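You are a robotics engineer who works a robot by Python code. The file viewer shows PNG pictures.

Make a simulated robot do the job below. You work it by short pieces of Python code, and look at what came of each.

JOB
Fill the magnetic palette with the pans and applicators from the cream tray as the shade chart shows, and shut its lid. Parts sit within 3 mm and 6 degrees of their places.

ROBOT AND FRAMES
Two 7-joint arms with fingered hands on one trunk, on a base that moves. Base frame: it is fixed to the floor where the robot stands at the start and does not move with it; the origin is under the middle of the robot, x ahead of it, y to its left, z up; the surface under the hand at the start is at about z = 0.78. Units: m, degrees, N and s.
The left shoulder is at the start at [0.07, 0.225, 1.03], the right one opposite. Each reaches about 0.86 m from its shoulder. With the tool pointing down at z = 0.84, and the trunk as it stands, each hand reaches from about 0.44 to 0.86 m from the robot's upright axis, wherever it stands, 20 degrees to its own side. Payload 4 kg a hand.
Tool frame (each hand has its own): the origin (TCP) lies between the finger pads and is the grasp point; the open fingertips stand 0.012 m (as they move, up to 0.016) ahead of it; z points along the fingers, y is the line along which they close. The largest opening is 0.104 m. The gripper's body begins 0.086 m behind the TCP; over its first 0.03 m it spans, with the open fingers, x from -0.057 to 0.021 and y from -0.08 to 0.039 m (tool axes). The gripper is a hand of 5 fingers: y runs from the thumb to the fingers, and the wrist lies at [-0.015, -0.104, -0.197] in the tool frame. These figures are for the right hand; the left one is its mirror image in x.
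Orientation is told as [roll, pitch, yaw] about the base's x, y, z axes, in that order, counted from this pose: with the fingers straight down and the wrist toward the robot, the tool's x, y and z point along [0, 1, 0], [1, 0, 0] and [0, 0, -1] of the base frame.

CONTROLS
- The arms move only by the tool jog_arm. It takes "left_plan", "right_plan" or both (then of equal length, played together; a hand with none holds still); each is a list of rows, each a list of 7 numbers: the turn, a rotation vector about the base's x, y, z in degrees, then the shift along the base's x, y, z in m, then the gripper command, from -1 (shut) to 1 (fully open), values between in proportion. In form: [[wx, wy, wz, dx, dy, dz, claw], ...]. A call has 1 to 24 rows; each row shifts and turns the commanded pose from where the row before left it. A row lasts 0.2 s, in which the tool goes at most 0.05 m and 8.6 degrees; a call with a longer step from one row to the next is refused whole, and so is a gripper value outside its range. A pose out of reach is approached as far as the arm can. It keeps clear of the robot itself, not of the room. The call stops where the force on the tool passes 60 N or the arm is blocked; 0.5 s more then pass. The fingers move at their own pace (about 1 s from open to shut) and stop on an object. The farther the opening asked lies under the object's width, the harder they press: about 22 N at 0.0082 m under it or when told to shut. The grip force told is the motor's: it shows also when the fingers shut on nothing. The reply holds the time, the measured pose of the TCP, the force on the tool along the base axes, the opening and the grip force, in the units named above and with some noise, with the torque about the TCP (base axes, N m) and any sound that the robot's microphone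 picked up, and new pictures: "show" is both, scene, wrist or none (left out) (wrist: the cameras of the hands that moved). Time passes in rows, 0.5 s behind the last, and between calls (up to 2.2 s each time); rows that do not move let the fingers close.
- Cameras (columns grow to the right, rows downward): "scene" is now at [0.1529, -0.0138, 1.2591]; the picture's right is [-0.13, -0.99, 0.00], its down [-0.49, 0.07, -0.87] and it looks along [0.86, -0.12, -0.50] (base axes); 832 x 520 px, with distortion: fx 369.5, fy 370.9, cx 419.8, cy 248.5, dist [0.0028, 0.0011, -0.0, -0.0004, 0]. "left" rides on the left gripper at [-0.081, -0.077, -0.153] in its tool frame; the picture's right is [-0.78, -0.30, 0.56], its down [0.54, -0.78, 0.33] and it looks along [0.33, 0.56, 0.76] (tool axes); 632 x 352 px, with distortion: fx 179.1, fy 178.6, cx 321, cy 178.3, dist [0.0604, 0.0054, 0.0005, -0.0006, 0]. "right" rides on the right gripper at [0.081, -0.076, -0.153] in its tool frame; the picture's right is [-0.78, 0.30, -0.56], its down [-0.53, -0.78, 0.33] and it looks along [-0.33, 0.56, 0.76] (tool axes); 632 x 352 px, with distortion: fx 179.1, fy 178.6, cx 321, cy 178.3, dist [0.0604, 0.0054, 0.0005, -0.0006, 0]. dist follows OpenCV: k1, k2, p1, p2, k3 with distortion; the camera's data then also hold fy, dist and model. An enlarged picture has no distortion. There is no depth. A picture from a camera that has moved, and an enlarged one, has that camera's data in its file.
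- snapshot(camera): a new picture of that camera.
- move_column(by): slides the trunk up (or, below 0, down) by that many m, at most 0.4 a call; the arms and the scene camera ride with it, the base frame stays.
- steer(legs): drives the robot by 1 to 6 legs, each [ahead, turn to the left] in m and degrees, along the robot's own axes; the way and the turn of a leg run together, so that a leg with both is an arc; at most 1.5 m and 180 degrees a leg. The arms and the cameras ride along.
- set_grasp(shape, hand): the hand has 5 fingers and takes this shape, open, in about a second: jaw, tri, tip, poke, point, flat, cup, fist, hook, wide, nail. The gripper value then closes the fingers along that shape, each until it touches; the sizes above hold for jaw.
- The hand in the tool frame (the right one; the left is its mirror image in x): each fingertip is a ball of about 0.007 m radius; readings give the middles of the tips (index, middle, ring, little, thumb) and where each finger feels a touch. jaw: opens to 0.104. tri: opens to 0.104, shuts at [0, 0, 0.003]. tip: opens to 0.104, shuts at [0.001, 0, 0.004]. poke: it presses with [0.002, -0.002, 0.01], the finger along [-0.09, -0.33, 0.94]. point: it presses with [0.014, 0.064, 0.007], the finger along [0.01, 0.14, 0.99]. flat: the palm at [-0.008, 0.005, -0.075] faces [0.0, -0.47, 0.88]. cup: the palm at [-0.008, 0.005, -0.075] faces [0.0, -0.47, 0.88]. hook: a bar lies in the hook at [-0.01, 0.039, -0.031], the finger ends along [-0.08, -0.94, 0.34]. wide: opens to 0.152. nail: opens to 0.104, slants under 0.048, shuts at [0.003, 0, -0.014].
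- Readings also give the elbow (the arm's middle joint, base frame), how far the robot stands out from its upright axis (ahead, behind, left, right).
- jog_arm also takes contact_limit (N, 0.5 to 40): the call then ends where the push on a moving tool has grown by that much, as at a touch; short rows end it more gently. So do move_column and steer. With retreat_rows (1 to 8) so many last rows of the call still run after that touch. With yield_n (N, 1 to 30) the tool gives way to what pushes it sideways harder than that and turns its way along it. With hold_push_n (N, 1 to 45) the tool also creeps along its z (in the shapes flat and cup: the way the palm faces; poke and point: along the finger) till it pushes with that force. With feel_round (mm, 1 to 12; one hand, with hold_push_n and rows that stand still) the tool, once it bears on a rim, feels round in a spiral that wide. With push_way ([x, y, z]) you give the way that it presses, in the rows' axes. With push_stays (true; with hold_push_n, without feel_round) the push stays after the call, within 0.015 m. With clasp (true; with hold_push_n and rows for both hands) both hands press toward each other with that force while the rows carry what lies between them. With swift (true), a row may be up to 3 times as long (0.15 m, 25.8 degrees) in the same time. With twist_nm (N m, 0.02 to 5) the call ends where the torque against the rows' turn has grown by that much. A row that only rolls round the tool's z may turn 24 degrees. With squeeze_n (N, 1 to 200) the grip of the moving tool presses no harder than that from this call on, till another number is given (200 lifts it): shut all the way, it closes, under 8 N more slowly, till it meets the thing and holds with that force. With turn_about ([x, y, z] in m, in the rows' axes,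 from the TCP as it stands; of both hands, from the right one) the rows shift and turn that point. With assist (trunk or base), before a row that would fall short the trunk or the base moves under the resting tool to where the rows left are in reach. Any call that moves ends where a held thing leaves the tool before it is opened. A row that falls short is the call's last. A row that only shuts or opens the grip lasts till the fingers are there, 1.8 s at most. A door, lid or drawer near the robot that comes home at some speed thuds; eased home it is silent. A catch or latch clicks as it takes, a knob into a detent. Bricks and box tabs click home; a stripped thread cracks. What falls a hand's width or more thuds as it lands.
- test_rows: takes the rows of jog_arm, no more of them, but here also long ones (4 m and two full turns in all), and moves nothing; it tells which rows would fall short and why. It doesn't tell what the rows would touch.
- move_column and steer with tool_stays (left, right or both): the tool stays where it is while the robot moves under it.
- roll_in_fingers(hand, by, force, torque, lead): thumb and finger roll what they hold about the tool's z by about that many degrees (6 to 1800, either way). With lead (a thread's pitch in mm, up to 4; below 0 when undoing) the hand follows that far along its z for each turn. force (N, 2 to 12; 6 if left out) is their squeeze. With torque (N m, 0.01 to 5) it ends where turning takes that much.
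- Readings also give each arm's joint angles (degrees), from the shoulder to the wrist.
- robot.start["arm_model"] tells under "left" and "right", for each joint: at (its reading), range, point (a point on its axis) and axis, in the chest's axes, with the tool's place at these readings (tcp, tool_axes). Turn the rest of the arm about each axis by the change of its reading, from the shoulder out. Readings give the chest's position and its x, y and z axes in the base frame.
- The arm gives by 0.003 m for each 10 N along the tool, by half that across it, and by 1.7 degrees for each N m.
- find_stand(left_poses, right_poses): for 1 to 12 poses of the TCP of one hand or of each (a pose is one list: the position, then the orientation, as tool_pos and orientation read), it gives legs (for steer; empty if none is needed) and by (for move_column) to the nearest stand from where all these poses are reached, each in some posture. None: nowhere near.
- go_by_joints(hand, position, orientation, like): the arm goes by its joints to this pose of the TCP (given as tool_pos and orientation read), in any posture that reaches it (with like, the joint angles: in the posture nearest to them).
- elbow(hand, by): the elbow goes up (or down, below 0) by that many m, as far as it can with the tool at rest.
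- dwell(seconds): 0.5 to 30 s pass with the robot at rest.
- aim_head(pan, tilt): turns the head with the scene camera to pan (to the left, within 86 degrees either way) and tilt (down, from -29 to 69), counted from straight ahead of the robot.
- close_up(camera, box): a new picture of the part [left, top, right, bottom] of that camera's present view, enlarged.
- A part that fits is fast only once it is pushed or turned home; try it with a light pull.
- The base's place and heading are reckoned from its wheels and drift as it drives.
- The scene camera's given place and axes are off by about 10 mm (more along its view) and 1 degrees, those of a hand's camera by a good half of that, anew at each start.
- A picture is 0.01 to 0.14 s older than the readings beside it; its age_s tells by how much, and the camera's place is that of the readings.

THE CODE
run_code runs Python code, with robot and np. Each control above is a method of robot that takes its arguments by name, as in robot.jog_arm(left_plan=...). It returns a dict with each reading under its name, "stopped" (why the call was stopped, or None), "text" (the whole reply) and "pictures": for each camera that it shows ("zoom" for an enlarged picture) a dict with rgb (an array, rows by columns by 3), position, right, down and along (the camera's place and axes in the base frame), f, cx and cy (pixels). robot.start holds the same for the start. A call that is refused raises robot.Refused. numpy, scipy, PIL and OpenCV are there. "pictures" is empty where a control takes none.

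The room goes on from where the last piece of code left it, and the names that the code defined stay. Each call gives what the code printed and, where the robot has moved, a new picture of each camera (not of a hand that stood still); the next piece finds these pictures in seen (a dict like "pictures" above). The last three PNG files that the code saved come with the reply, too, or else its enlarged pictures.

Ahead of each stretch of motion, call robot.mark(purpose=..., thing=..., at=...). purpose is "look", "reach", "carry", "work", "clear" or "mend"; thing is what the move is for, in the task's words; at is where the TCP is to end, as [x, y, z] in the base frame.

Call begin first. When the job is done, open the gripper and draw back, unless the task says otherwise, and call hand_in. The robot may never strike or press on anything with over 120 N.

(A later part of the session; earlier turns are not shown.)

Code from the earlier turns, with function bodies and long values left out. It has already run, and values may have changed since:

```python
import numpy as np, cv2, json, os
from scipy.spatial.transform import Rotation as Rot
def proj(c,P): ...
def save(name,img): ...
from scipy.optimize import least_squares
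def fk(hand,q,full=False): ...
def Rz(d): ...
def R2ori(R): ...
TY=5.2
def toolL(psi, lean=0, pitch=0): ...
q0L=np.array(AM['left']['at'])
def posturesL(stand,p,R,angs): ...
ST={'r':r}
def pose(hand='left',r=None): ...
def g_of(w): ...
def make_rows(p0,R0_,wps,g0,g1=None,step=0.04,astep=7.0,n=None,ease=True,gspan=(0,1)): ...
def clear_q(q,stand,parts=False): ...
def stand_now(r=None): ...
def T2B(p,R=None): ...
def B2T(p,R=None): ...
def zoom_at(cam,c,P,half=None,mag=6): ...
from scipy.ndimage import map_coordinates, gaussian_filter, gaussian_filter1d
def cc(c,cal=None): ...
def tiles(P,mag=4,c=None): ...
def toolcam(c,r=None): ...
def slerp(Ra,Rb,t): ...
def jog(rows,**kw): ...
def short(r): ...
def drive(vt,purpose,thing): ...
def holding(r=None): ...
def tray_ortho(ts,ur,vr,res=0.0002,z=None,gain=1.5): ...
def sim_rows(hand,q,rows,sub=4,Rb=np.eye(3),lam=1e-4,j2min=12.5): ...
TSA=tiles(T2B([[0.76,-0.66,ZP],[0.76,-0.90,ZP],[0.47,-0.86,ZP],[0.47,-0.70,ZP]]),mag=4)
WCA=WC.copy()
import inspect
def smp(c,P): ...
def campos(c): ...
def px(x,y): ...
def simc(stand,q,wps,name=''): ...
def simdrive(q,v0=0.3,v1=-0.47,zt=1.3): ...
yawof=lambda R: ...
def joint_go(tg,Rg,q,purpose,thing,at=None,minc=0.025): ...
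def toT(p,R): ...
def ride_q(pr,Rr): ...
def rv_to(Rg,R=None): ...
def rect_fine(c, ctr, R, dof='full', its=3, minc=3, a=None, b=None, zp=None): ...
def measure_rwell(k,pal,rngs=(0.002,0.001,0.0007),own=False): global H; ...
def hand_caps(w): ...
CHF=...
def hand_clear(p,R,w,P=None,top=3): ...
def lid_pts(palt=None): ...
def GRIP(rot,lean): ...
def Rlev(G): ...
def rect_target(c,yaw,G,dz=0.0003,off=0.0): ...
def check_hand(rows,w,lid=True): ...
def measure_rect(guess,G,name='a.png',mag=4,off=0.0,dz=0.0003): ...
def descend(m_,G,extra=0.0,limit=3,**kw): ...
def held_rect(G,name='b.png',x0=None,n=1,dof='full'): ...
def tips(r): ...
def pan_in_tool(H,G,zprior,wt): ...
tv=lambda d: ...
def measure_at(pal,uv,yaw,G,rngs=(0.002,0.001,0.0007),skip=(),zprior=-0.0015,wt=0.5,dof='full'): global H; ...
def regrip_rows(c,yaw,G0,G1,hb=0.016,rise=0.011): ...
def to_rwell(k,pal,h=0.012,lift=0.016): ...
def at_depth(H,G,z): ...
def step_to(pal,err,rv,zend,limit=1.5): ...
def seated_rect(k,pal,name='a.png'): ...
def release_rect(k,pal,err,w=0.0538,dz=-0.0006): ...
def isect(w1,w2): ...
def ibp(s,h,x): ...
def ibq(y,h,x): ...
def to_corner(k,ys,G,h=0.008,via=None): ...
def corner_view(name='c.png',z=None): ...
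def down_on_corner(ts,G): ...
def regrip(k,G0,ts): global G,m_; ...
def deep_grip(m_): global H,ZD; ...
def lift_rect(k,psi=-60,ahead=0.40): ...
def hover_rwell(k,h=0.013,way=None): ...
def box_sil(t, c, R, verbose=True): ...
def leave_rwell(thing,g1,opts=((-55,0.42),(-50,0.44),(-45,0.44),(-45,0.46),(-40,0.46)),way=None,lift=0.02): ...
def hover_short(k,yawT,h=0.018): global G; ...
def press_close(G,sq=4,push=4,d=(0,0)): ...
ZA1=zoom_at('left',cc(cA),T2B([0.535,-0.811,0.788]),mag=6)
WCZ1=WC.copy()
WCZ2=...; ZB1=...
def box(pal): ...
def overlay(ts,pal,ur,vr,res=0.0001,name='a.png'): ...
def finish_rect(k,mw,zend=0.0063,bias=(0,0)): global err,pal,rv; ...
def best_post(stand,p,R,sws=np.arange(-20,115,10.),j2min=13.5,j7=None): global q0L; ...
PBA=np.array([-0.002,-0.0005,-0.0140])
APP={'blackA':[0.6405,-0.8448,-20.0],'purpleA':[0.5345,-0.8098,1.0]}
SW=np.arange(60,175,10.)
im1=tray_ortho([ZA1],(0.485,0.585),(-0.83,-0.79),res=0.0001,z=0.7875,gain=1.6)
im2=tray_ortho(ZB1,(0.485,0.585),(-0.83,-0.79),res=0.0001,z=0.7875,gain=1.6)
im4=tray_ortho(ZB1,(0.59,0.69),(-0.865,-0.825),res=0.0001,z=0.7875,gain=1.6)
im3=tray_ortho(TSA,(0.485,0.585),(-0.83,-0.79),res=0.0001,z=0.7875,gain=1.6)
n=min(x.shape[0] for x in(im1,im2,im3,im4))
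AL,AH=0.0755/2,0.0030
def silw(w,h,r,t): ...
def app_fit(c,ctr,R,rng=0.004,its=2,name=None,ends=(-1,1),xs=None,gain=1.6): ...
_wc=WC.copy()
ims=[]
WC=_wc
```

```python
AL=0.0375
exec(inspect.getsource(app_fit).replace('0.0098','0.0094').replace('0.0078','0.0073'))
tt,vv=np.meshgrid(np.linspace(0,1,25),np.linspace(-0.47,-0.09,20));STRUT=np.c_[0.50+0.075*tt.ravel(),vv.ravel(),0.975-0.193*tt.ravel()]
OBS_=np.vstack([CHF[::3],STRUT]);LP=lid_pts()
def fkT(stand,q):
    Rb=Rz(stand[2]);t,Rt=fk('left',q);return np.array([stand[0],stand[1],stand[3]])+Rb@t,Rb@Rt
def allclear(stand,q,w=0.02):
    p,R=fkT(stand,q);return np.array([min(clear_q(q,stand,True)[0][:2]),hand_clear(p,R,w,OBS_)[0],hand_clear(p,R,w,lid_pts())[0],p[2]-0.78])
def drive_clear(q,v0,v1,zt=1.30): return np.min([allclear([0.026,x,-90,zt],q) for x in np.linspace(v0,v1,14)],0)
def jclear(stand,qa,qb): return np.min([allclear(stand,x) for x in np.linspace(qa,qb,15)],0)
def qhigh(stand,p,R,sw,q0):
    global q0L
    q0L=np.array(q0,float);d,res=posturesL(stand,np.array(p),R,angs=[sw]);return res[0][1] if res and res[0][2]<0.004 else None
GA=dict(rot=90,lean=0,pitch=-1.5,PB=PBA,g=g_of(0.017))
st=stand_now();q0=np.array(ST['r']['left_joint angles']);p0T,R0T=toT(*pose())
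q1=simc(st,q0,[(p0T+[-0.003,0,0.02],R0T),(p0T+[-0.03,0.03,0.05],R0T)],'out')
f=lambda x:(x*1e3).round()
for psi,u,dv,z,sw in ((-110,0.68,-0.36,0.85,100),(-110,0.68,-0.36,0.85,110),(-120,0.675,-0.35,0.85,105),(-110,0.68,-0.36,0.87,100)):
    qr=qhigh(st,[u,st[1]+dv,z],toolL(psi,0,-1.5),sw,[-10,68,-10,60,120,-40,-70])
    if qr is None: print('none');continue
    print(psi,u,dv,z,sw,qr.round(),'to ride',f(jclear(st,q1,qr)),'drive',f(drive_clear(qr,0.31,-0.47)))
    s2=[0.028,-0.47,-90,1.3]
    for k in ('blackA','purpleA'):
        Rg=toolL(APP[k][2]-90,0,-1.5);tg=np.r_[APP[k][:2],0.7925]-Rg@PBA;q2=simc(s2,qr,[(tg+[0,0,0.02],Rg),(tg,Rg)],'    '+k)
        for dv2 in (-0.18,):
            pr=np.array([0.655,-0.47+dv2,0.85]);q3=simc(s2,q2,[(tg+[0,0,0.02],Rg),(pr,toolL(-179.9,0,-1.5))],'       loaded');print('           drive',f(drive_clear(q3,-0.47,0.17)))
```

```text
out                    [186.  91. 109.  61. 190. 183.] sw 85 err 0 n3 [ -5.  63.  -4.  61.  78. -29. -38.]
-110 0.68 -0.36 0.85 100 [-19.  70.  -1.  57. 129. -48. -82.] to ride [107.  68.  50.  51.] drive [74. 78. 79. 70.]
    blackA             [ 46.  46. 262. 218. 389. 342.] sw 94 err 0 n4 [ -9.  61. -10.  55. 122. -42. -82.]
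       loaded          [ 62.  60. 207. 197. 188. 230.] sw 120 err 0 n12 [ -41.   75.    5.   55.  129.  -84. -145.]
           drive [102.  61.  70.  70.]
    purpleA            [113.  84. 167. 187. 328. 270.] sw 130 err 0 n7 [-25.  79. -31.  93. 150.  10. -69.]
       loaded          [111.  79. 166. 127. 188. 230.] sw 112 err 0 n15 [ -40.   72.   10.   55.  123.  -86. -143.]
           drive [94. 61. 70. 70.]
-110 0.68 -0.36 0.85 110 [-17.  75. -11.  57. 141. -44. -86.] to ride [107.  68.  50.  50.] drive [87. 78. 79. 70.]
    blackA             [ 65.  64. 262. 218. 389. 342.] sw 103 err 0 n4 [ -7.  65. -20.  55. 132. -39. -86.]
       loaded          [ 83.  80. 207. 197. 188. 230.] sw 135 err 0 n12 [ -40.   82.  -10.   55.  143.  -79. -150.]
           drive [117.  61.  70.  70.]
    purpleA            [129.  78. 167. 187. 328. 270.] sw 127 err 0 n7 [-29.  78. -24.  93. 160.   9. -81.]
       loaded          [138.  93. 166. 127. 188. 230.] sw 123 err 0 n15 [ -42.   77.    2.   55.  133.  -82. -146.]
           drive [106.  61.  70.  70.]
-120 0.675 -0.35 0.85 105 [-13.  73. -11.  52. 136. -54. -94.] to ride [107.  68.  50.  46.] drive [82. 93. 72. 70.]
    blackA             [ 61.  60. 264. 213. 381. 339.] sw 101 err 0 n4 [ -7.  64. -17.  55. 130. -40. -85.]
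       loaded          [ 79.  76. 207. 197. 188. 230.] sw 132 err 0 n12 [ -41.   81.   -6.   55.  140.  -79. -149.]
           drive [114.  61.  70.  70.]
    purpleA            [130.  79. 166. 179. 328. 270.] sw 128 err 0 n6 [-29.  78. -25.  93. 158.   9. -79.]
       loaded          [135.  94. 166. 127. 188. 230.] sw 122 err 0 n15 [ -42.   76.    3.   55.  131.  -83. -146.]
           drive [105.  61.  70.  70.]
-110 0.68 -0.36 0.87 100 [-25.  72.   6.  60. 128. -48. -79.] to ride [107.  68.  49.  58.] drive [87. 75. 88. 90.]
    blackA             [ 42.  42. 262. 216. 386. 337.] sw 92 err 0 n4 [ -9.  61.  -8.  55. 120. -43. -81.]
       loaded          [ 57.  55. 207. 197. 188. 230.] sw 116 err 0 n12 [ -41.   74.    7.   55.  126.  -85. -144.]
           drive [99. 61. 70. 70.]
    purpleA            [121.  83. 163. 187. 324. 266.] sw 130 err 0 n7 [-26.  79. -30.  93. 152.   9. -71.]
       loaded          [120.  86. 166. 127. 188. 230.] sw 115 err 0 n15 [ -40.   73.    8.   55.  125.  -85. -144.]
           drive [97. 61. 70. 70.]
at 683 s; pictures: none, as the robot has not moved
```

```python
def fromT(p,R): return T2B(np.array(p,float),R)
def check_all(rows):
    r=ST['r'];st=stand_now();Q=sim_rows('left',r['left_joint angles'],rows,Rb=Rz(r['robot x, y, heading'][2]),sub=2);m=np.min([allclear(st,x) for x in Q],0)
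    print('  rows',len(rows),'arm/hand-chart/lid/height',f(m),'sw %.0f'%clear_q(Q[-1],st)[1],Q[-1].round());return m,Q[-1]
def drive_behind(vt,purpose,thing):
    u,v,h,_=stand_now();m=drive_clear(ST['r']['left_joint angles'],v,vt);print('  drive clearances',f(m));assert m[:3].min()>0.04
    return drive(vt,purpose,thing)
st=stand_now();p0,R0_=pose();p0T,R0T=toT(p0,R0_);tv=lambda d:Rz(TY-WC[2])@np.array(d)
pr,Rr=fromT([0.68,st[1]-0.36,0.85],toolL(-110,0,-1.5));g0=g_of(0.0527)
rows=make_rows(p0,R0_,[(p0+tv([-0.003,0,0.02]),R0_),(p0+tv([-0.035,0.035,0.048]),slerp(R0_,Rr,0.3)),(pr,Rr)],g0,GA['g'],gspan=(0.3,1));m,qe=check_all(rows);print(f(drive_clear(qe,0.31,-0.47)))
if drive_clear(qe,0.31,-0.47)[:3].min()>0.06:
    robot.mark(purpose='clear',thing='brown rectangular pan in its well',at=pr.tolist());r=jog(rows);short(r)
else:
    rows=make_rows(p0,R0_,[(p0+tv([-0.003,0,0.02]),R0_),(p0+tv([-0.03,0.03,0.05]),R0_)],g0,GA['g'],gspan=(0.4,1));check_all(rows)
    robot.mark(purpose='clear',thing='brown rectangular pan in its well',at=pr.tolist());r=jog(rows);short(r)
    qr=qhigh(st,*toT(pr,Rr),108,[-17,75,-11,57,141,-44,-86]);print(f(jclear(st,r['left_joint angles'],qr)))
    r=joint_go(pr,Rr,qr,'clear','brown rectangular pan in its well')
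```

```text
rows 6 arm/hand-chart/lid/height [89. 79. 18. 32.] sw 81 [-16.  62.  14.  57. 108. -56. -75.]
[39. 75. 82. 70.]
  rows 3 arm/hand-chart/lid/height [88. 64. 18. 31.] sw 85 [ -5.  63.  -5.  61.  77. -29. -37.]
  t 684.4 stop: None p [0.752, -0.0018, 0.8392] [17.6, -0.2, -81.8] F [0.0, 0.2, -0.1] w 0.0211 q [-4.6, 63.6, -6.0, 60.7, 77.4, -28.0, -36.9] 
[104.  66.  52.  48.]
joint path   [261. 103. 104.  57. 150. 170.] sw 108 dev 19 zmin 0.831 [-18.  74.  -9.  57. 138. -45. -85.]
  t 686.2 stop: None p [0.6922, 0.0583, 0.8496] [0.1, -1.6, -100.8] F [-0.7, -0.1, 0.3] w 0.0165 q [-18.7, 72.4, -5.4, 57.7, 133.6, -45.2, -82.6] 
   clear now (np.float64(0.12476275487026278), np.float64(104.39525560608112))
at 686 s; pictures: scene, left
```

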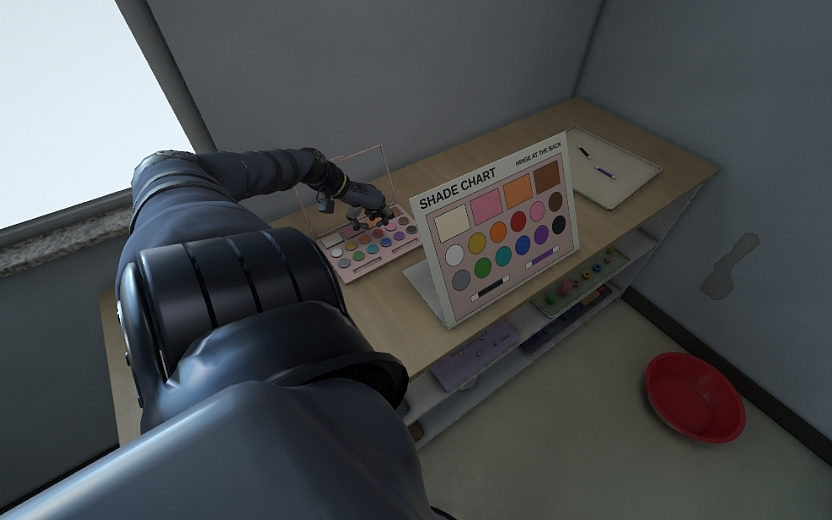

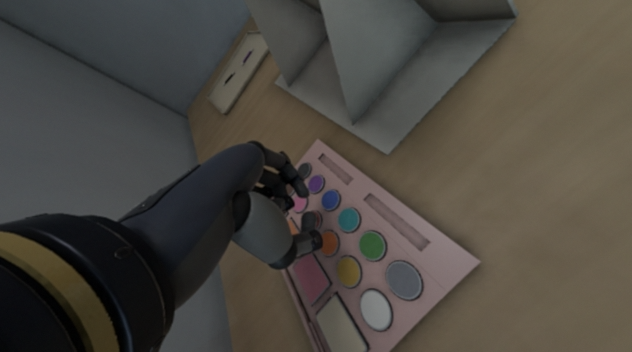

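```python
drive_behind(-0.46,'reach','purple applicator in the cream tray');short(ST['r'])
def loc_apps(keys,name='a.png'):
    c=robot.snapshot(camera='left')['pictures']['left'];found={};ims=[]
    for k_ in keys:
        P,R=T2B([*APP[k_][:2],0.785+AH],Rz(APP[k_][2]));ts=tiles(np.array([P+R@[a,b,0] for a in(-.055,.055) for b in(-.025,.025)]),mag=4,c=c)
        im=tray_ortho(ts,(APP[k_][0]-0.06,APP[k_][0]+0.06),(APP[k_][1]-0.04,APP[k_][1]+0.04),res=0.0002,z=0.788);ims.append(im[:599,:399])
        try:
            e=app_fit(ts,P,R,rng=0.011,its=3,name=True)
        except Exception as ex: e=None;print(ex)
        if e: print('  ',k_,B2T(e['c']).round(4),round(yawof(e['R'])-TY+WC[2],2),e['n'],e['span'],e['ends'],e['dw']);found[k_]=e;save('b.png' if k_==keys[0] else 'c.png',app_fit.im)
    save(name,np.hstack(ims));return found
fa=loc_apps(['purpleA','blackA'])
```

```text
drive clearances [79. 73. 82. 69.]
drive from [  0.02    0.304 -89.753] leg 0.764 0.0 clear 62
  t 690.5 None stand [  0.026  -0.457 -89.753   1.3  ] w 0.0165 
  t 690.5 stop: None p [0.8167, -0.6972, 0.8505] [0.1, -1.6, -100.8] F [0.5, 0.1, 0.0] w 0.0165 q [-18.6, 72.4, -5.5, 57.6, 133.4, -45.3, -82.5] 
   purpleA [ 0.5359 -0.8105  0.788 ] 1.59 27 (np.float64(-0.0315), np.float64(0.0315)) {-1: np.float64(0.25), 1: np.float64(-0.3)} 0.5
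   blackA [ 0.6443 -0.8459  0.788 ] -19.72 28 (np.float64(-0.0335), np.float64(0.0295)) {-1: np.float64(0.25), 1: np.float64(-0.2)} 0.43
at 690 s; pictures: scene, right, left, b.png, c.png, a.png
```

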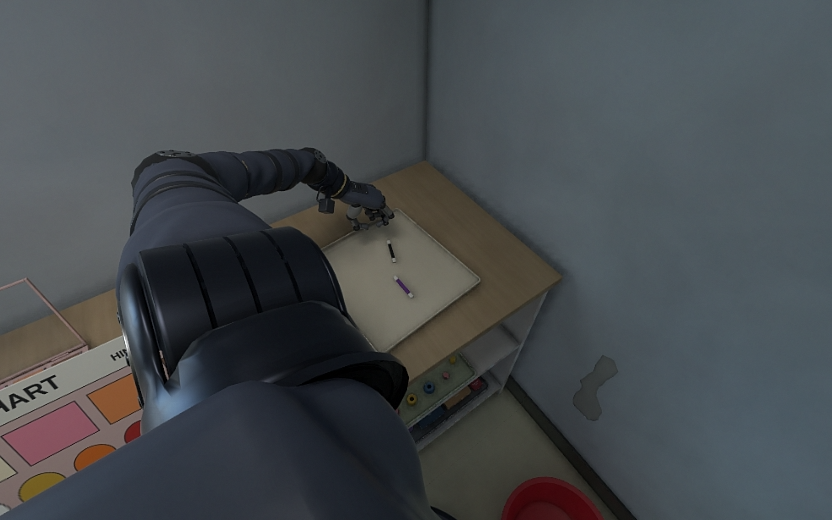

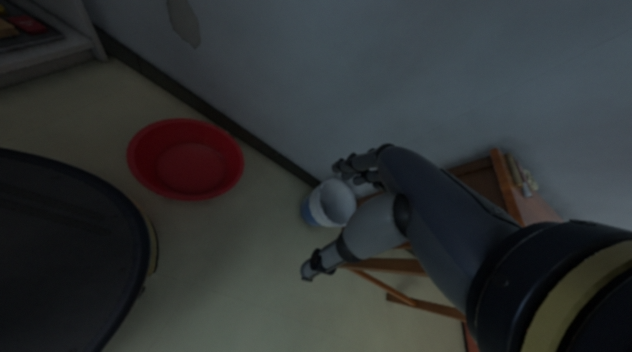

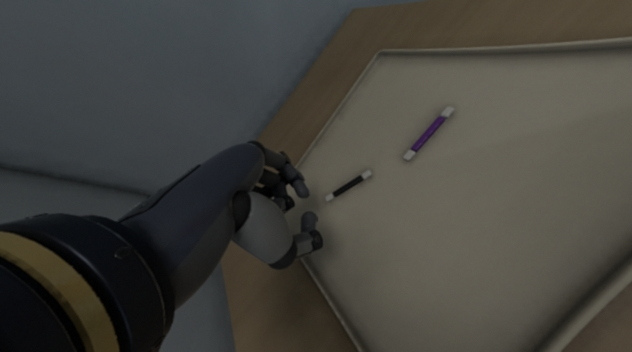

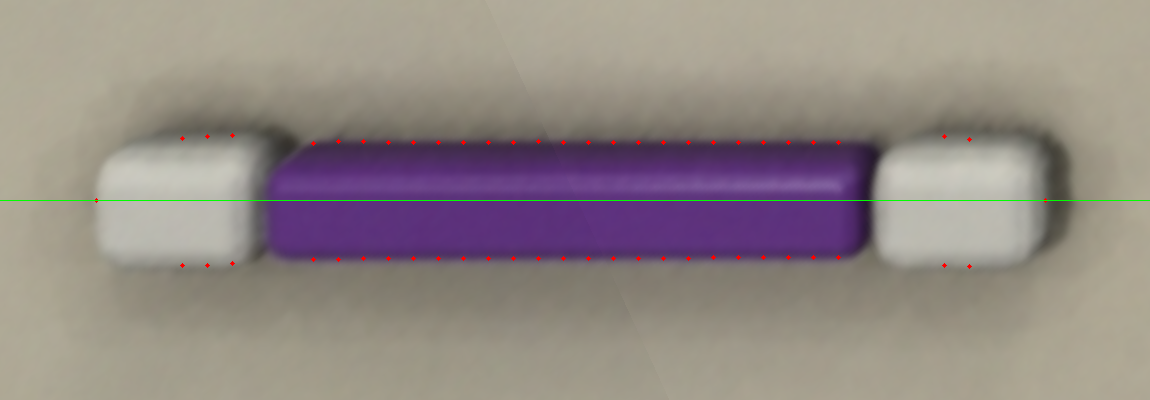

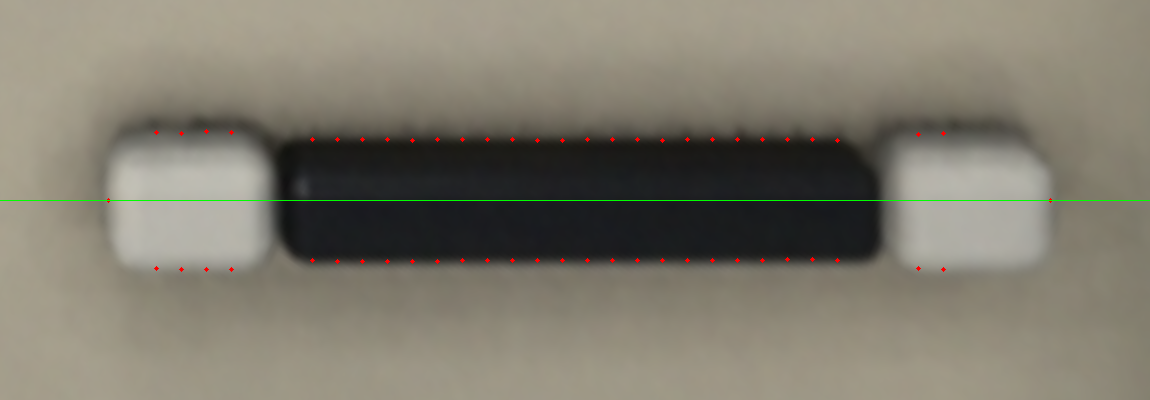

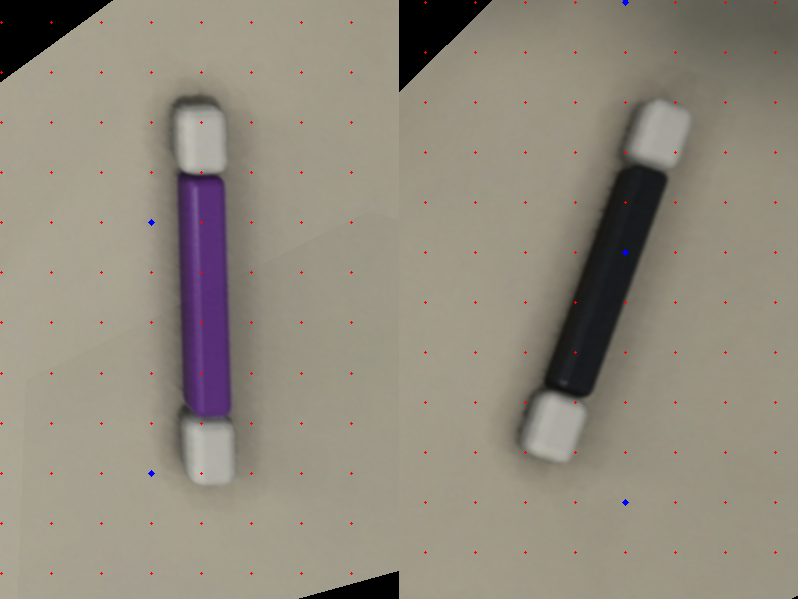

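```python
import inspect
fa=loc_apps(['purpleA','blackA'])
```

```text
   purpleA [ 0.536  -0.8105  0.788 ] 1.58 27 (np.float64(-0.0295), np.float64(0.0335)) {-1: np.float64(0.3), 1: np.float64(-0.25)} 0.5
   blackA [ 0.6443 -0.8459  0.788 ] -19.72 28 (np.float64(-0.0335), np.float64(0.0295)) {-1: np.float64(0.2), 1: np.float64(-0.2)} 0.43
at 690 s; pictures: b.png, c.png, a.png
```

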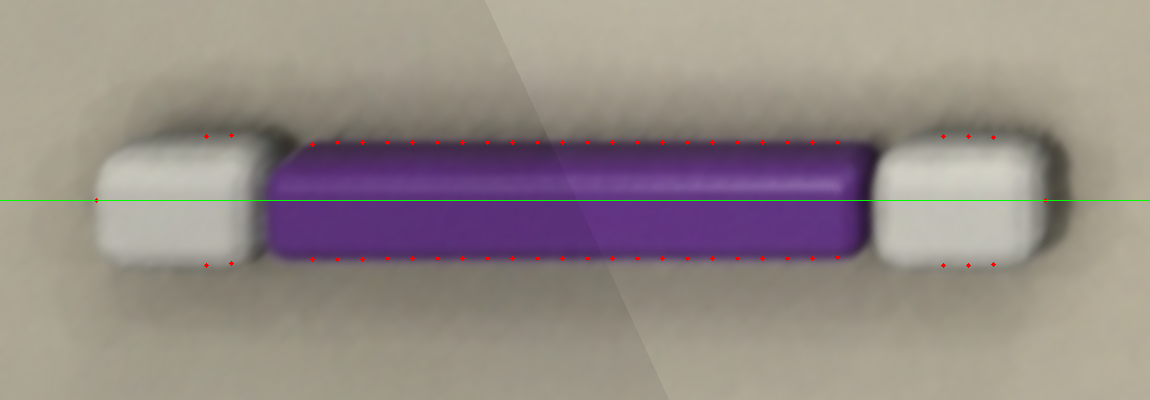

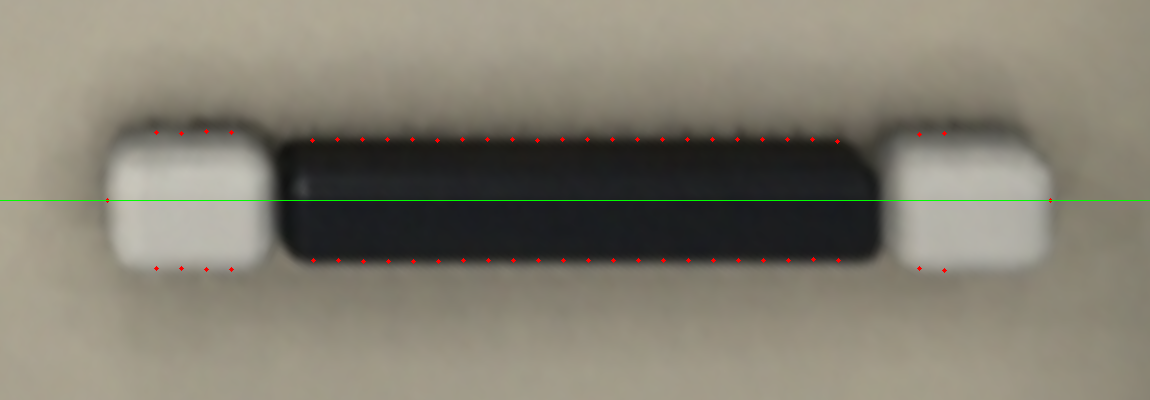

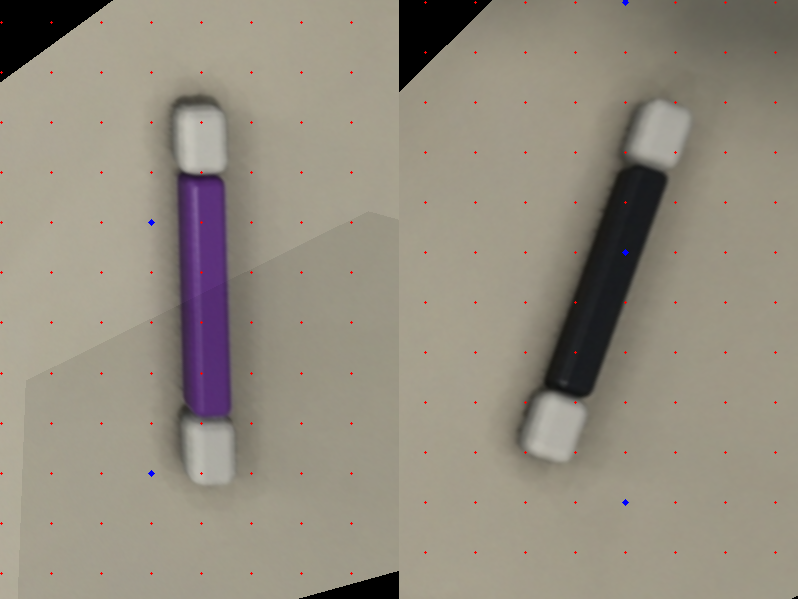

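```python
k='purpleA';e=fa[k]
def app_target(e,zb):
    Rg=Rz(yawof(e['R']))@Rlev(GA); return np.r_[e['c'][:2],zb]-Rg@GA['PB'],Rg
tg,Rg=app_target(e,0.7925+0.016)
p,R=pose()
mid=p*0.3+tg*0.7;mid[2]=tg[2]+0.025
rows=make_rows(p,R,[(mid,slerp(R,Rg,0.85)),(tg,Rg)],GA['g'],step=0.035)
print(toT(tg,Rg)[0],R2ori(Rg))
m,q=check_all(rows)
print(robot.test_rows(left_plan=rows)['text'][:300])
assert m[:3].min()>0.03
robot.mark(purpose='reach',thing='purple applicator',at=app_target(e,0.7925)[0].tolist())
r=jog(rows,contact_limit=None) if False else jog(rows);short(r);tips(r)
print(clear_q(r['left_joint angles'],stand_now())[:2])
c=robot.snapshot(camera='left')['pictures']['left']
z=zoom_at('left',cc(c),e['c'][None],mag=4);save('a.png',z['rgb'])
e2=app_fit(z,e['c'],e['R'],rng=0.004,its=2,name=True,ends=(-1,));print(e2,yawof(e2['R']),yawof(e['R']));save('b.png',app_fit.im)
```

```text
[ 0.538  -0.8113  0.7945] [  0.      -1.5    -79.3693]
  rows 6 arm/hand-chart/lid/height [ 92. 171. 508.  13.] sw 132 [-15.  83. -41.  94. 154.  10. -69.]
every row is in reach
left fingertips at the last pose, as now bent (base frame): [[0.671, -0.725, 0.808], [0.679, -0.702, 0.841], [0.694, -0.696, 0.85], [0.705, -0.693, 0.856], [0.666, -0.693, 0.809]]
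  t 692.2 stop: None p [0.6694, -0.7096, 0.7938] [-0.2, -1.3, -79.3] F [-1.0, -0.5, 0.0] w 0.0165 q [-11.6, 83.1, -44.9, 94.4, 152.4, 10.8, -66.5] 
  tips [-0.0027, 0.0158, -0.0124] [-0.0018, -0.0161, -0.0162] ff 0.1 touch None
(np.float64(0.09382606077817912), np.float64(132.3238803191596))
{'c': array([ 0.6743, -0.7063,  0.788 ]), 'R': array([[ 0.9851, -0.1722,  0.    ],
       [ 0.1722,  0.9851,  0.    ],
       [ 0.    ,  0.    ,  1.    ]]), 'n': 11, 'span': (np.float64(-0.0295), np.float64(0.0295)), 'ends': {-1: np.float64(1.7)}, 'dw': 0.13} 9.916300254930347 10.630685447727632
at 692 s; pictures: scene, left, a.png, b.png
```

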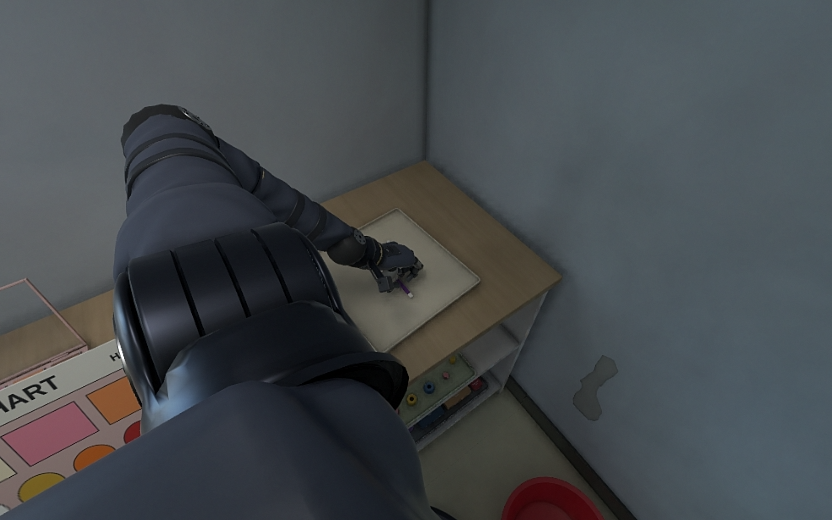

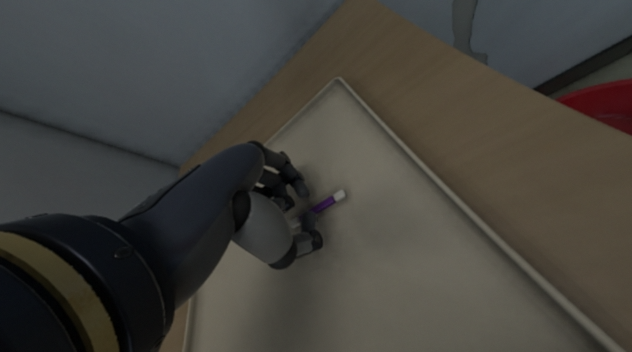

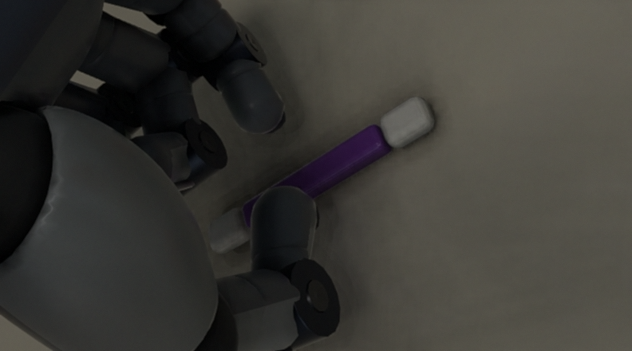

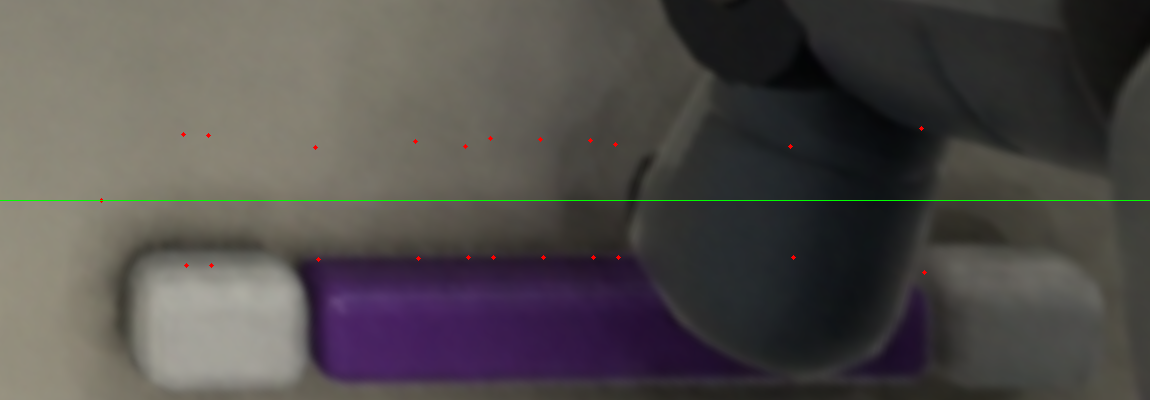

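```python
for i in range(2):
    c=robot.snapshot(camera='left')['pictures']['left']
    z=zoom_at('left',cc(c),e['c'][None],mag=5)
    e2=app_fit([z],e['c'],e['R'],rng=0.004,its=3,name=True,ends=(-1,),xs=np.arange(-0.034,0.002,0.002));print(e2,yawof(e2['R']),yawof(e['R']),f((e2['c']-e['c'])@e['R']))
save('b.png',app_fit.im)
```

```text
{'c': array([ 0.6695, -0.7083,  0.788 ]), 'R': array([[ 0.9828, -0.1846,  0.    ],
       [ 0.1846,  0.9828,  0.    ],
       [ 0.    ,  0.    ,  1.    ]]), 'n': 13, 'span': (np.float64(-0.034), np.float64(0.0)), 'ends': {-1: np.float64(-0.0)}, 'dw': 0.46} 10.63807038925527 10.630685447727632 [1. 0. 0.]
{'c': array([ 0.6695, -0.7083,  0.788 ]), 'R': array([[ 0.9828, -0.1845,  0.    ],
       [ 0.1845,  0.9828,  0.    ],
       [ 0.    ,  0.    ,  1.    ]]), 'n': 14, 'span': (np.float64(-0.034), np.float64(0.0)), 'ends': {-1: np.float64(-0.0)}, 'dw': 0.49} 10.632730300110635 10.630685447727632 [1. 0. 0.]
at 692 s; pictures: b.png
```

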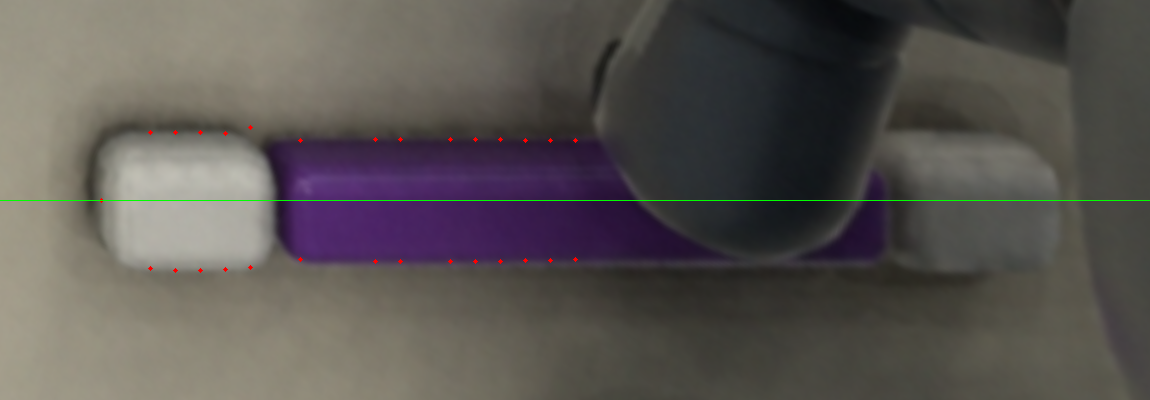

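```python
e=e2
def app_pick(e,sq=4,push=4):
    tg,Rg=app_target(e,0.7920);p,R=pose()
    w=rv_to(R,Rg) if False else np.degrees(Rot.from_matrix(Rg@R.T).as_rotvec())
    if np.linalg.norm(w)<0.6: w=w*0
    d=tg-p
    rows=[[*w,d[0],d[1],d[2]*0.45,GA['g']],[0,0,0,0,0,d[2]*0.35,GA['g']],[0,0,0,0,0,d[2]*0.2,GA['g']]]
    r=jog(rows,contact_limit=3);short(r);tips(r)
    return r
r=app_pick(e)
p,R=pose();print('ball line',f(p+R@GA['PB']-np.r_[e['c'][:2],0.785]))
```

```text
t 693.3 stop: None p [0.6737, -0.7087, 0.779] [-0.2, -1.3, -79.3] F [-0.3, 0.4, 0.6] w 0.0165 q [-10.7, 80.2, -45.1, 91.1, 151.0, 9.4, -67.2] 
  tips [-0.0027, 0.0158, -0.0124] [-0.0018, -0.0161, -0.0162] ff 0.0 touch None
ball line [2. 0. 8.]
at 693 s; pictures: scene, left
```

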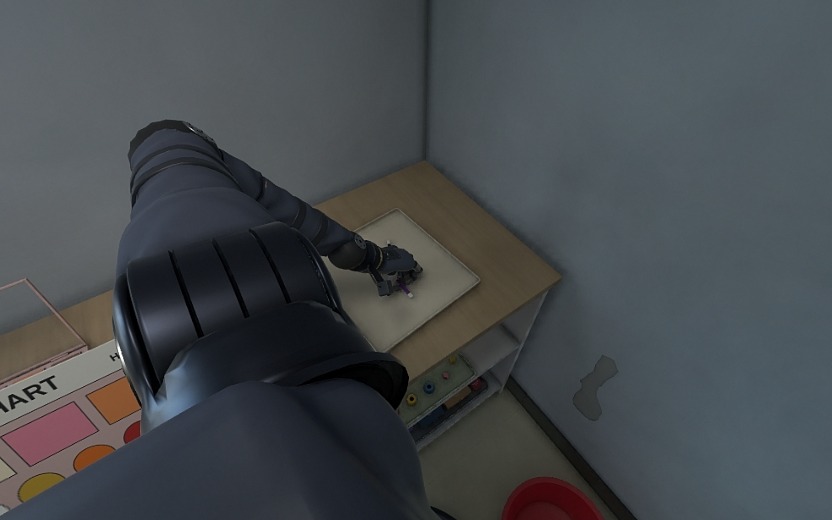

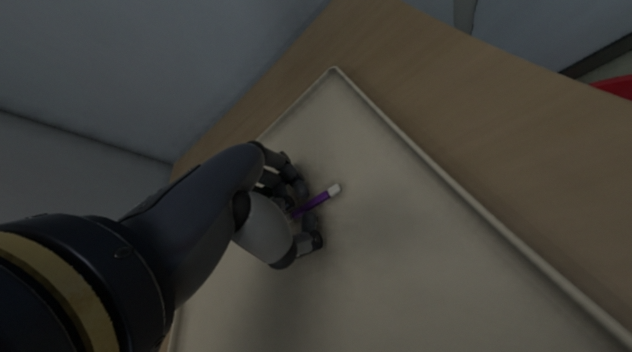

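```python
g=GA['g']
r=jog([[0,0,0,0,0,0,g]]*2+[[0,0,0,0,0,0,-1]]*2,hold_push_n=4,squeeze_n=5);short(r);tips(r)
p,R=pose();print('ball line',f(p+R@GA['PB']-np.r_[e['c'][:2],0.785]))
c0=robot.snapshot(camera='left')['pictures']['left']
if holding(r) or r['left_width']>0.002:
    robot.mark(purpose='carry',thing='purple applicator',at=(p+[0,0,0.016]).tolist())
    r=jog([[0,0,0,0,0,0.008,-1]]*2);short(r);tips(r)
c=robot.snapshot(camera='left')['pictures']['left'];p,R=pose()
z=zoom_at('left',cc(c),(p+R@GA['PB'])[None],mag=5);save('a.png',z['rgb'])
```

```text
t 694.6 stop: None p [0.6725, -0.7098, 0.7756] [-0.2, -1.4, -79.3] F [0.1, -0.1, 1.1] w 0.0074 q [-10.3, 79.7, -45.4, 90.7, 151.0, 9.4, -67.5] 
  tips [-0.0042, 0.0091, -0.014] [-0.0019, -0.012, -0.016] ff 5.3 touch [[-0.0058, 0.0071, -0.0089], None, None, None, [-0.0016, -0.0091, -0.012]]
ball line [ 1. -1.  5.]
  t 695.5 stop: None p [0.6726, -0.7083, 0.7909] [-0.2, -1.3, -79.3] F [-0.3, 0.2, -0.2] w 0.0054 q [-11.2, 82.6, -45.2, 93.5, 151.3, 10.3, -65.9] 
  tips [-0.0035, 0.008, -0.0141] [-0.0027, -0.0112, -0.0164] ff 4.9 touch [[-0.0034, 0.0035, -0.0131], None, None, None, [-0.002, -0.0045, -0.0145]]
at 696 s; pictures: scene, left, a.png
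```

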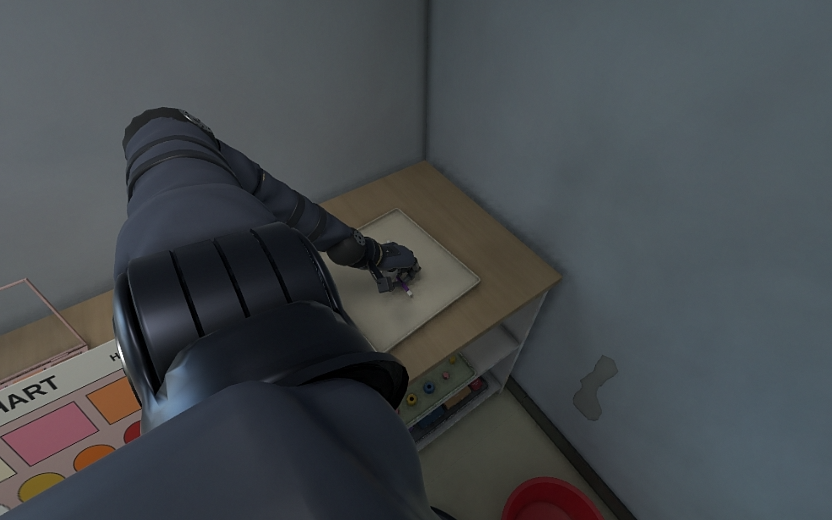

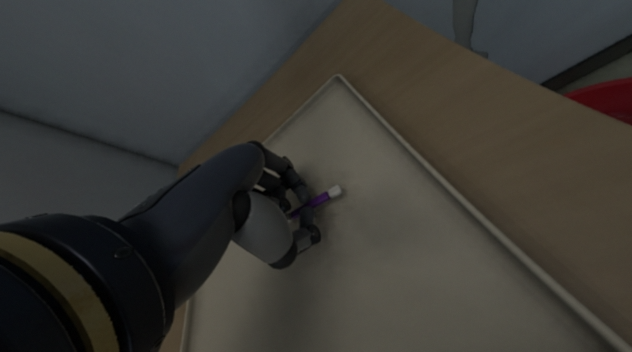

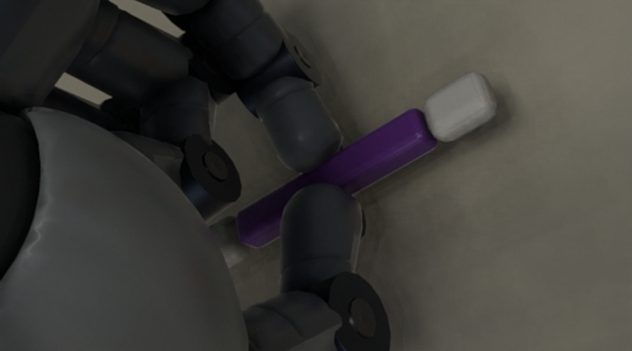

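```python
import dis
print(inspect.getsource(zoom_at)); 
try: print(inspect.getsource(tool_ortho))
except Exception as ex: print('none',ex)
def rbox(l,w,h,rr,n=7):
    # points on a rounded box surface (corner spheres)
    S=[]
    for a in np.linspace(0,np.pi/2,n):
        for b in np.linspace(0,np.pi/2,n):
            S.append([np.cos(a)*np.cos(b),np.sin(a)*np.cos(b),np.sin(b)])
    S=np.array(S)*rr+np.array([l,w,h])/2-rr
    return np.concatenate([S*[i,j,k_] for i in(-1,1) for j in(-1,1) for k_ in(-1,1)])
def app_draw(z,cam,ctr,R,sc=2):
    im=cv2.resize(np.clip(z['rgb']*1.8,0,255).astype(np.uint8),None,fx=sc,fy=sc,interpolation=cv2.INTER_CUBIC)
    for P in [rbox(.048,.0074,.0055,.0012),rbox(.0135,.0094,.0063,.002)+[.0307,0,0],rbox(.0135,.0094,.0063,.002)-[.0307,0,0]]:
        uv=proj(cam,ctr+P@R.T);h=cv2.convexHull(((uv+0.5)*sc*16).astype(np.int32));cv2.polylines(im,[h],True,(0,255,0),1,cv2.LINE_AA,4)
    return im
Rl=Rlev(GA).T  # applicator axes in tool frame
ct=np.array([-0.0027,-0.0005,-0.0138])
z=zoom_at('left',cc(c),(p+R@ct)[None],mag=6)
save('a.png',app_draw(z,toolcam(z),ct,Rl))
print(Rl.round(3))
s=robot.snapshot(camera='scene')['pictures']['scene']
zs=zoom_at('scene',s,(p+R@ct)[None],mag=6);save('b.png',app_draw(zs,zs,p+R@ct,R@Rl,sc=1))
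```

```text
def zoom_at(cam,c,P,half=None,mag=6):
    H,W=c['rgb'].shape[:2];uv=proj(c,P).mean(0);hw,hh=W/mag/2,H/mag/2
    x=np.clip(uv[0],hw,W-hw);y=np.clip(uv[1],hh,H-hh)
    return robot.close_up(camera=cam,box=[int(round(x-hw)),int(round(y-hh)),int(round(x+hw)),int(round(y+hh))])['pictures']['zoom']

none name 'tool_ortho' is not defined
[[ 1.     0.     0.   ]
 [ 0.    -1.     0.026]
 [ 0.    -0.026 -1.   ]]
at 696 s; pictures: a.png, b.png
```

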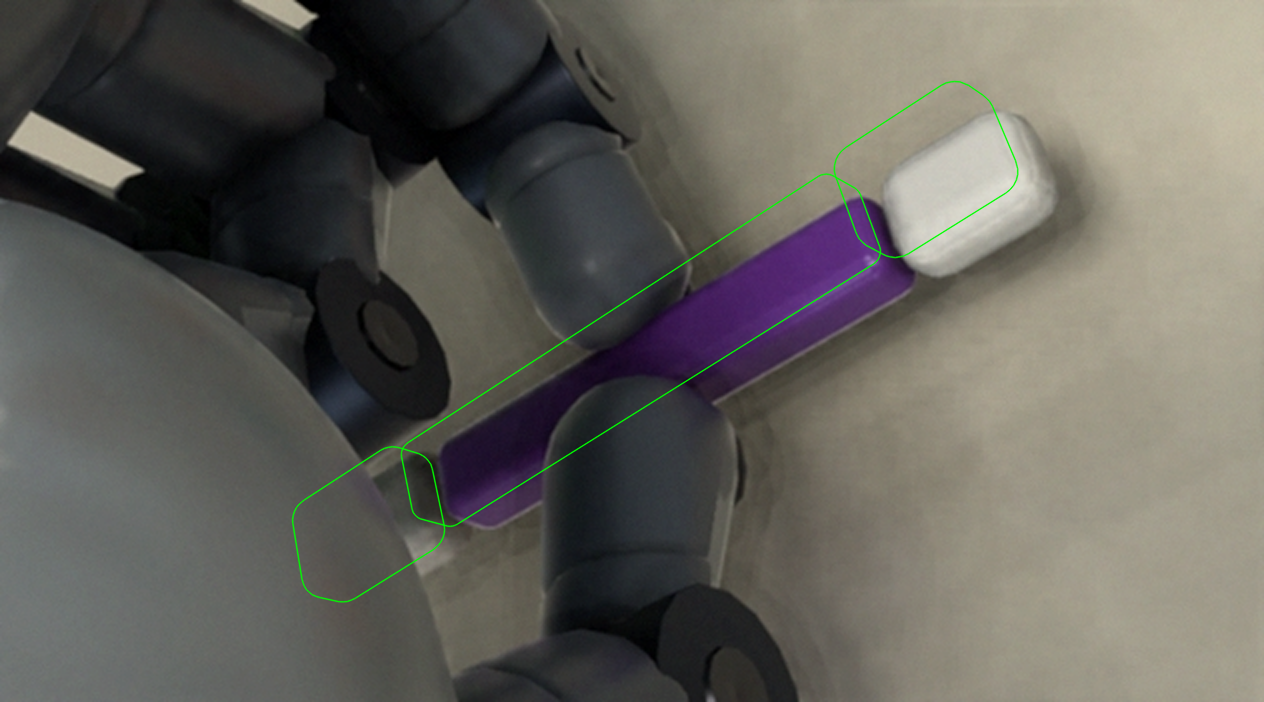

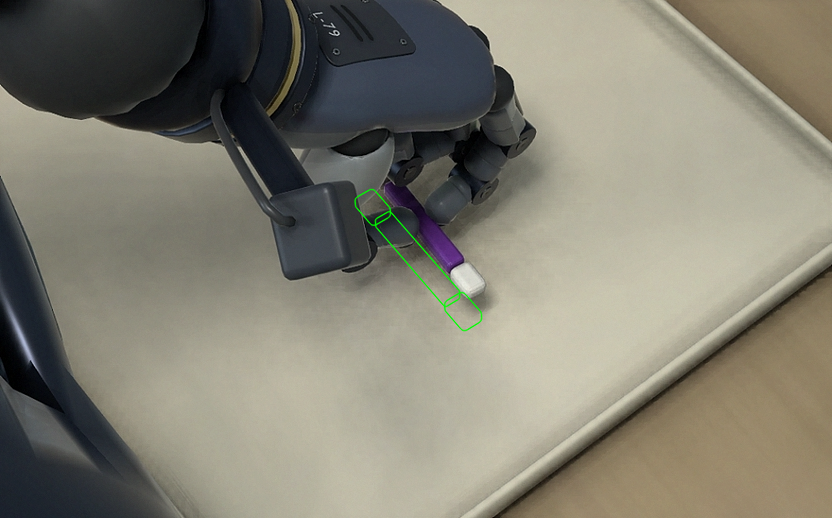

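```python
from scipy.spatial import ConvexHull
from scipy.ndimage import gaussian_filter, map_coordinates
AD=dict(hl=.048,hw=.0074,hh=.0052,hr=.0008,tl=.0135,tw=.0094,th=.0062,tr=.002,tx=.0307)
def app_parts(D=None):
    D=D or AD
    return [rbox(D['hl'],D['hw'],D['hh'],D['hr'],5),rbox(D['tl'],D['tw'],D['th'],D['tr'],6)-[D['tx'],0,0],rbox(D['tl'],D['tw'],D['th'],D['tr'],6)+[D['tx'],0,0]]
def app_draw(z,cam,ctr,R,sc=2,pts=None,D=None):
    im=cv2.resize(np.clip(z['rgb']*1.8,0,255).astype(np.uint8),None,fx=sc,fy=sc,interpolation=cv2.INTER_CUBIC)
    for P in app_parts(D):
        uv=proj(cam,ctr+P@R.T);h=cv2.convexHull(((uv+0.5)*sc*16).astype(np.int32));cv2.polylines(im,[h],True,(0,255,0),1,cv2.LINE_AA,4)
    if pts is not None:
        for q in pts: cv2.circle(im,(int((q[0]+.5)*sc),int((q[1]+.5)*sc)),2,(255,0,0),-1)
    return im
def hull_of(cam,ctr,R,P):
    uv=proj(cam,ctr+P@R.T);H=ConvexHull(uv);return uv[H.vertices],H.equations
def sil_edges(z,cam,ctr,R,rng,col,D=None,parts=(0,1)):
    im=gaussian_filter(z['rgb'].astype(float),(0.8,0.8,0));out=[];PP=app_parts(D);Hs=[hull_of(cam,ctr,R,P) for P in PP]
    for i in parts:
        V,_=Hs[i];V=np.r_[V,V[:1]];L=np.r_[0,np.cumsum(np.linalg.norm(np.diff(V,axis=0),axis=1))]
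        for s_ in np.arange(0,L[-1],5.0):
            at=lambda s:np.array([np.interp(s%L[-1],L,V[:,0]),np.interp(s%L[-1],L,V[:,1])])
            q=at(s_);t=at(s_+2)-at(s_-2);t/=np.linalg.norm(t);n=np.array([t[1],-t[0]])
            if any(j!=i and (Hs[j][1][:,:2]@q+Hs[j][1][:,2]).max()<3 for j in range(3)): continue
            a=np.arange(-rng-5,rng+5.01,0.25);X=q+a[:,None]*n;C=np.stack([map_coordinates(im[...,k_],[X[:,1],X[:,0]],order=1,mode='nearest') for k_ in range(3)],-1)
            if i==0: sgl=(C[:,2]-C[:,1]) if col=='purple' else -C.mean(1)
            else: sgl=C[:,2]
            gr=-np.gradient(sgl,0.25);gr[:20]=0;gr[-20:]=0;j=gr.argmax()
            ins,outs=C[max(j-14,0)],C[min(j+14,len(C)-1)]
            if i==0: ok=(ins[2]-ins[1]>12 and outs[2]-outs[1]<2 and outs.mean()>45) if col=='purple' else (ins.mean()<28 and outs.mean()>48)
            else: ok=ins[2]-outs[2]>14 and outs.mean()>40
            if ok and 20<j<len(a)-21: out.append((i,*X[j]))
    return np.array(out)
def sil_fit(z,cam,ctr,R,col,prior,rngs=(14,6,3,2),D=None,parts=(0,1),sig=(1e3,1e3,1e3,1e3,1e3,1e3)):
    # prior(ctr,R)->residuals
    for rng in rngs:
        E=sil_edges(z,cam,ctr,R,rng,col,D,parts);c0,R0_=ctr.copy(),R.copy();PP=app_parts(D)
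        def fun(x):
            cn=c0+x[:3]*1e-3;Rn=R0_@Rot.from_rotvec(np.radians(x[3:])).as_matrix();res=[]
            for i in parts:
                Q=E[E[:,0]==i,1:]
                if len(Q): eq=hull_of(cam,cn,Rn,PP[i])[1];res.append((Q@eq[:,:2].T+eq[:,2]).max(1)/0.6)
            fun.o=cn,Rn;return np.r_[np.concatenate(res),prior(cn,Rn)]
        s_=least_squares(fun,np.zeros(6),loss='soft_l1',f_scale=2.0,diff_step=None,x_scale=1.0);res=fun(s_.x);ctr,R=fun.o
    J=s_.jac;sd=np.sqrt(np.diag(np.linalg.pinv(J.T@J)))
    return ctr,R,E,np.median(np.abs(res[:len(E)]))*0.6,sd
def held_app(col,ct0=None,R0_=None,D=None,name='a.png',sp=6.0):
    r=ST['r'];ft=np.array(r['left_fingertips']);mid=(ft[0]+ft[4])/2
    c=robot.snapshot(camera='left')['pictures']['left'];p,R=pose();z=zoom_at('left',cc(c),(p+R@mid)[None],mag=6);cam=toolcam(z)
    Rl=Rlev(GA).T
    def prior(cn,Rn):
        e_=np.degrees(Rot.from_matrix(Rl.T@Rn).as_rotvec());o=Rn.T@(mid-cn)
        return [o[1]/0.0003,e_[0]/3.0,e_[1]/sp,e_[2]/sp]
    ct,Rt,E,mad,sd=sil_fit(z,cam,mid+[-0.002,0,0.003] if ct0 is None else ct0,Rl if R0_ is None else R0_,col,prior,D=D)
    e_=np.degrees(Rot.from_matrix(Rl.T@Rt).as_rotvec())
    print('held: ctr',(ct*1e3).round(1),'roll/pitch/yaw',e_.round(1),'ball mid in app',((mid-ct)@Rt*1e3).round(1),'n',len(E),'mad %.2f'%mad,'sd',sd.round(2))
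    if name: save(name,app_draw(z,cam,ct,Rt,pts=E[:,1:],D=D))
    return ct,Rt
ct,Rt=held_app('purple')
ct,Rt=held_app('purple',ct,Rt)
```

```text
held: ctr [ -3.1  -2.1 -12.2] roll/pitch/yaw [ 4.6 -4.3 -0. ] ball mid in app [ 0.3 -0.2  3.1] n 49 mad 0.40 sd [0.21 0.31 0.52 2.56 1.29 0.82]
held: ctr [ -2.9  -1.6 -11.8] roll/pitch/yaw [ 1.  -5.3 -0. ] ball mid in app [0.1 0.1 3.5] n 48 mad 0.32 sd [0.16 0.32 0.57 2.57 1.27 0.73]
at 696 s; pictures: a.png
```

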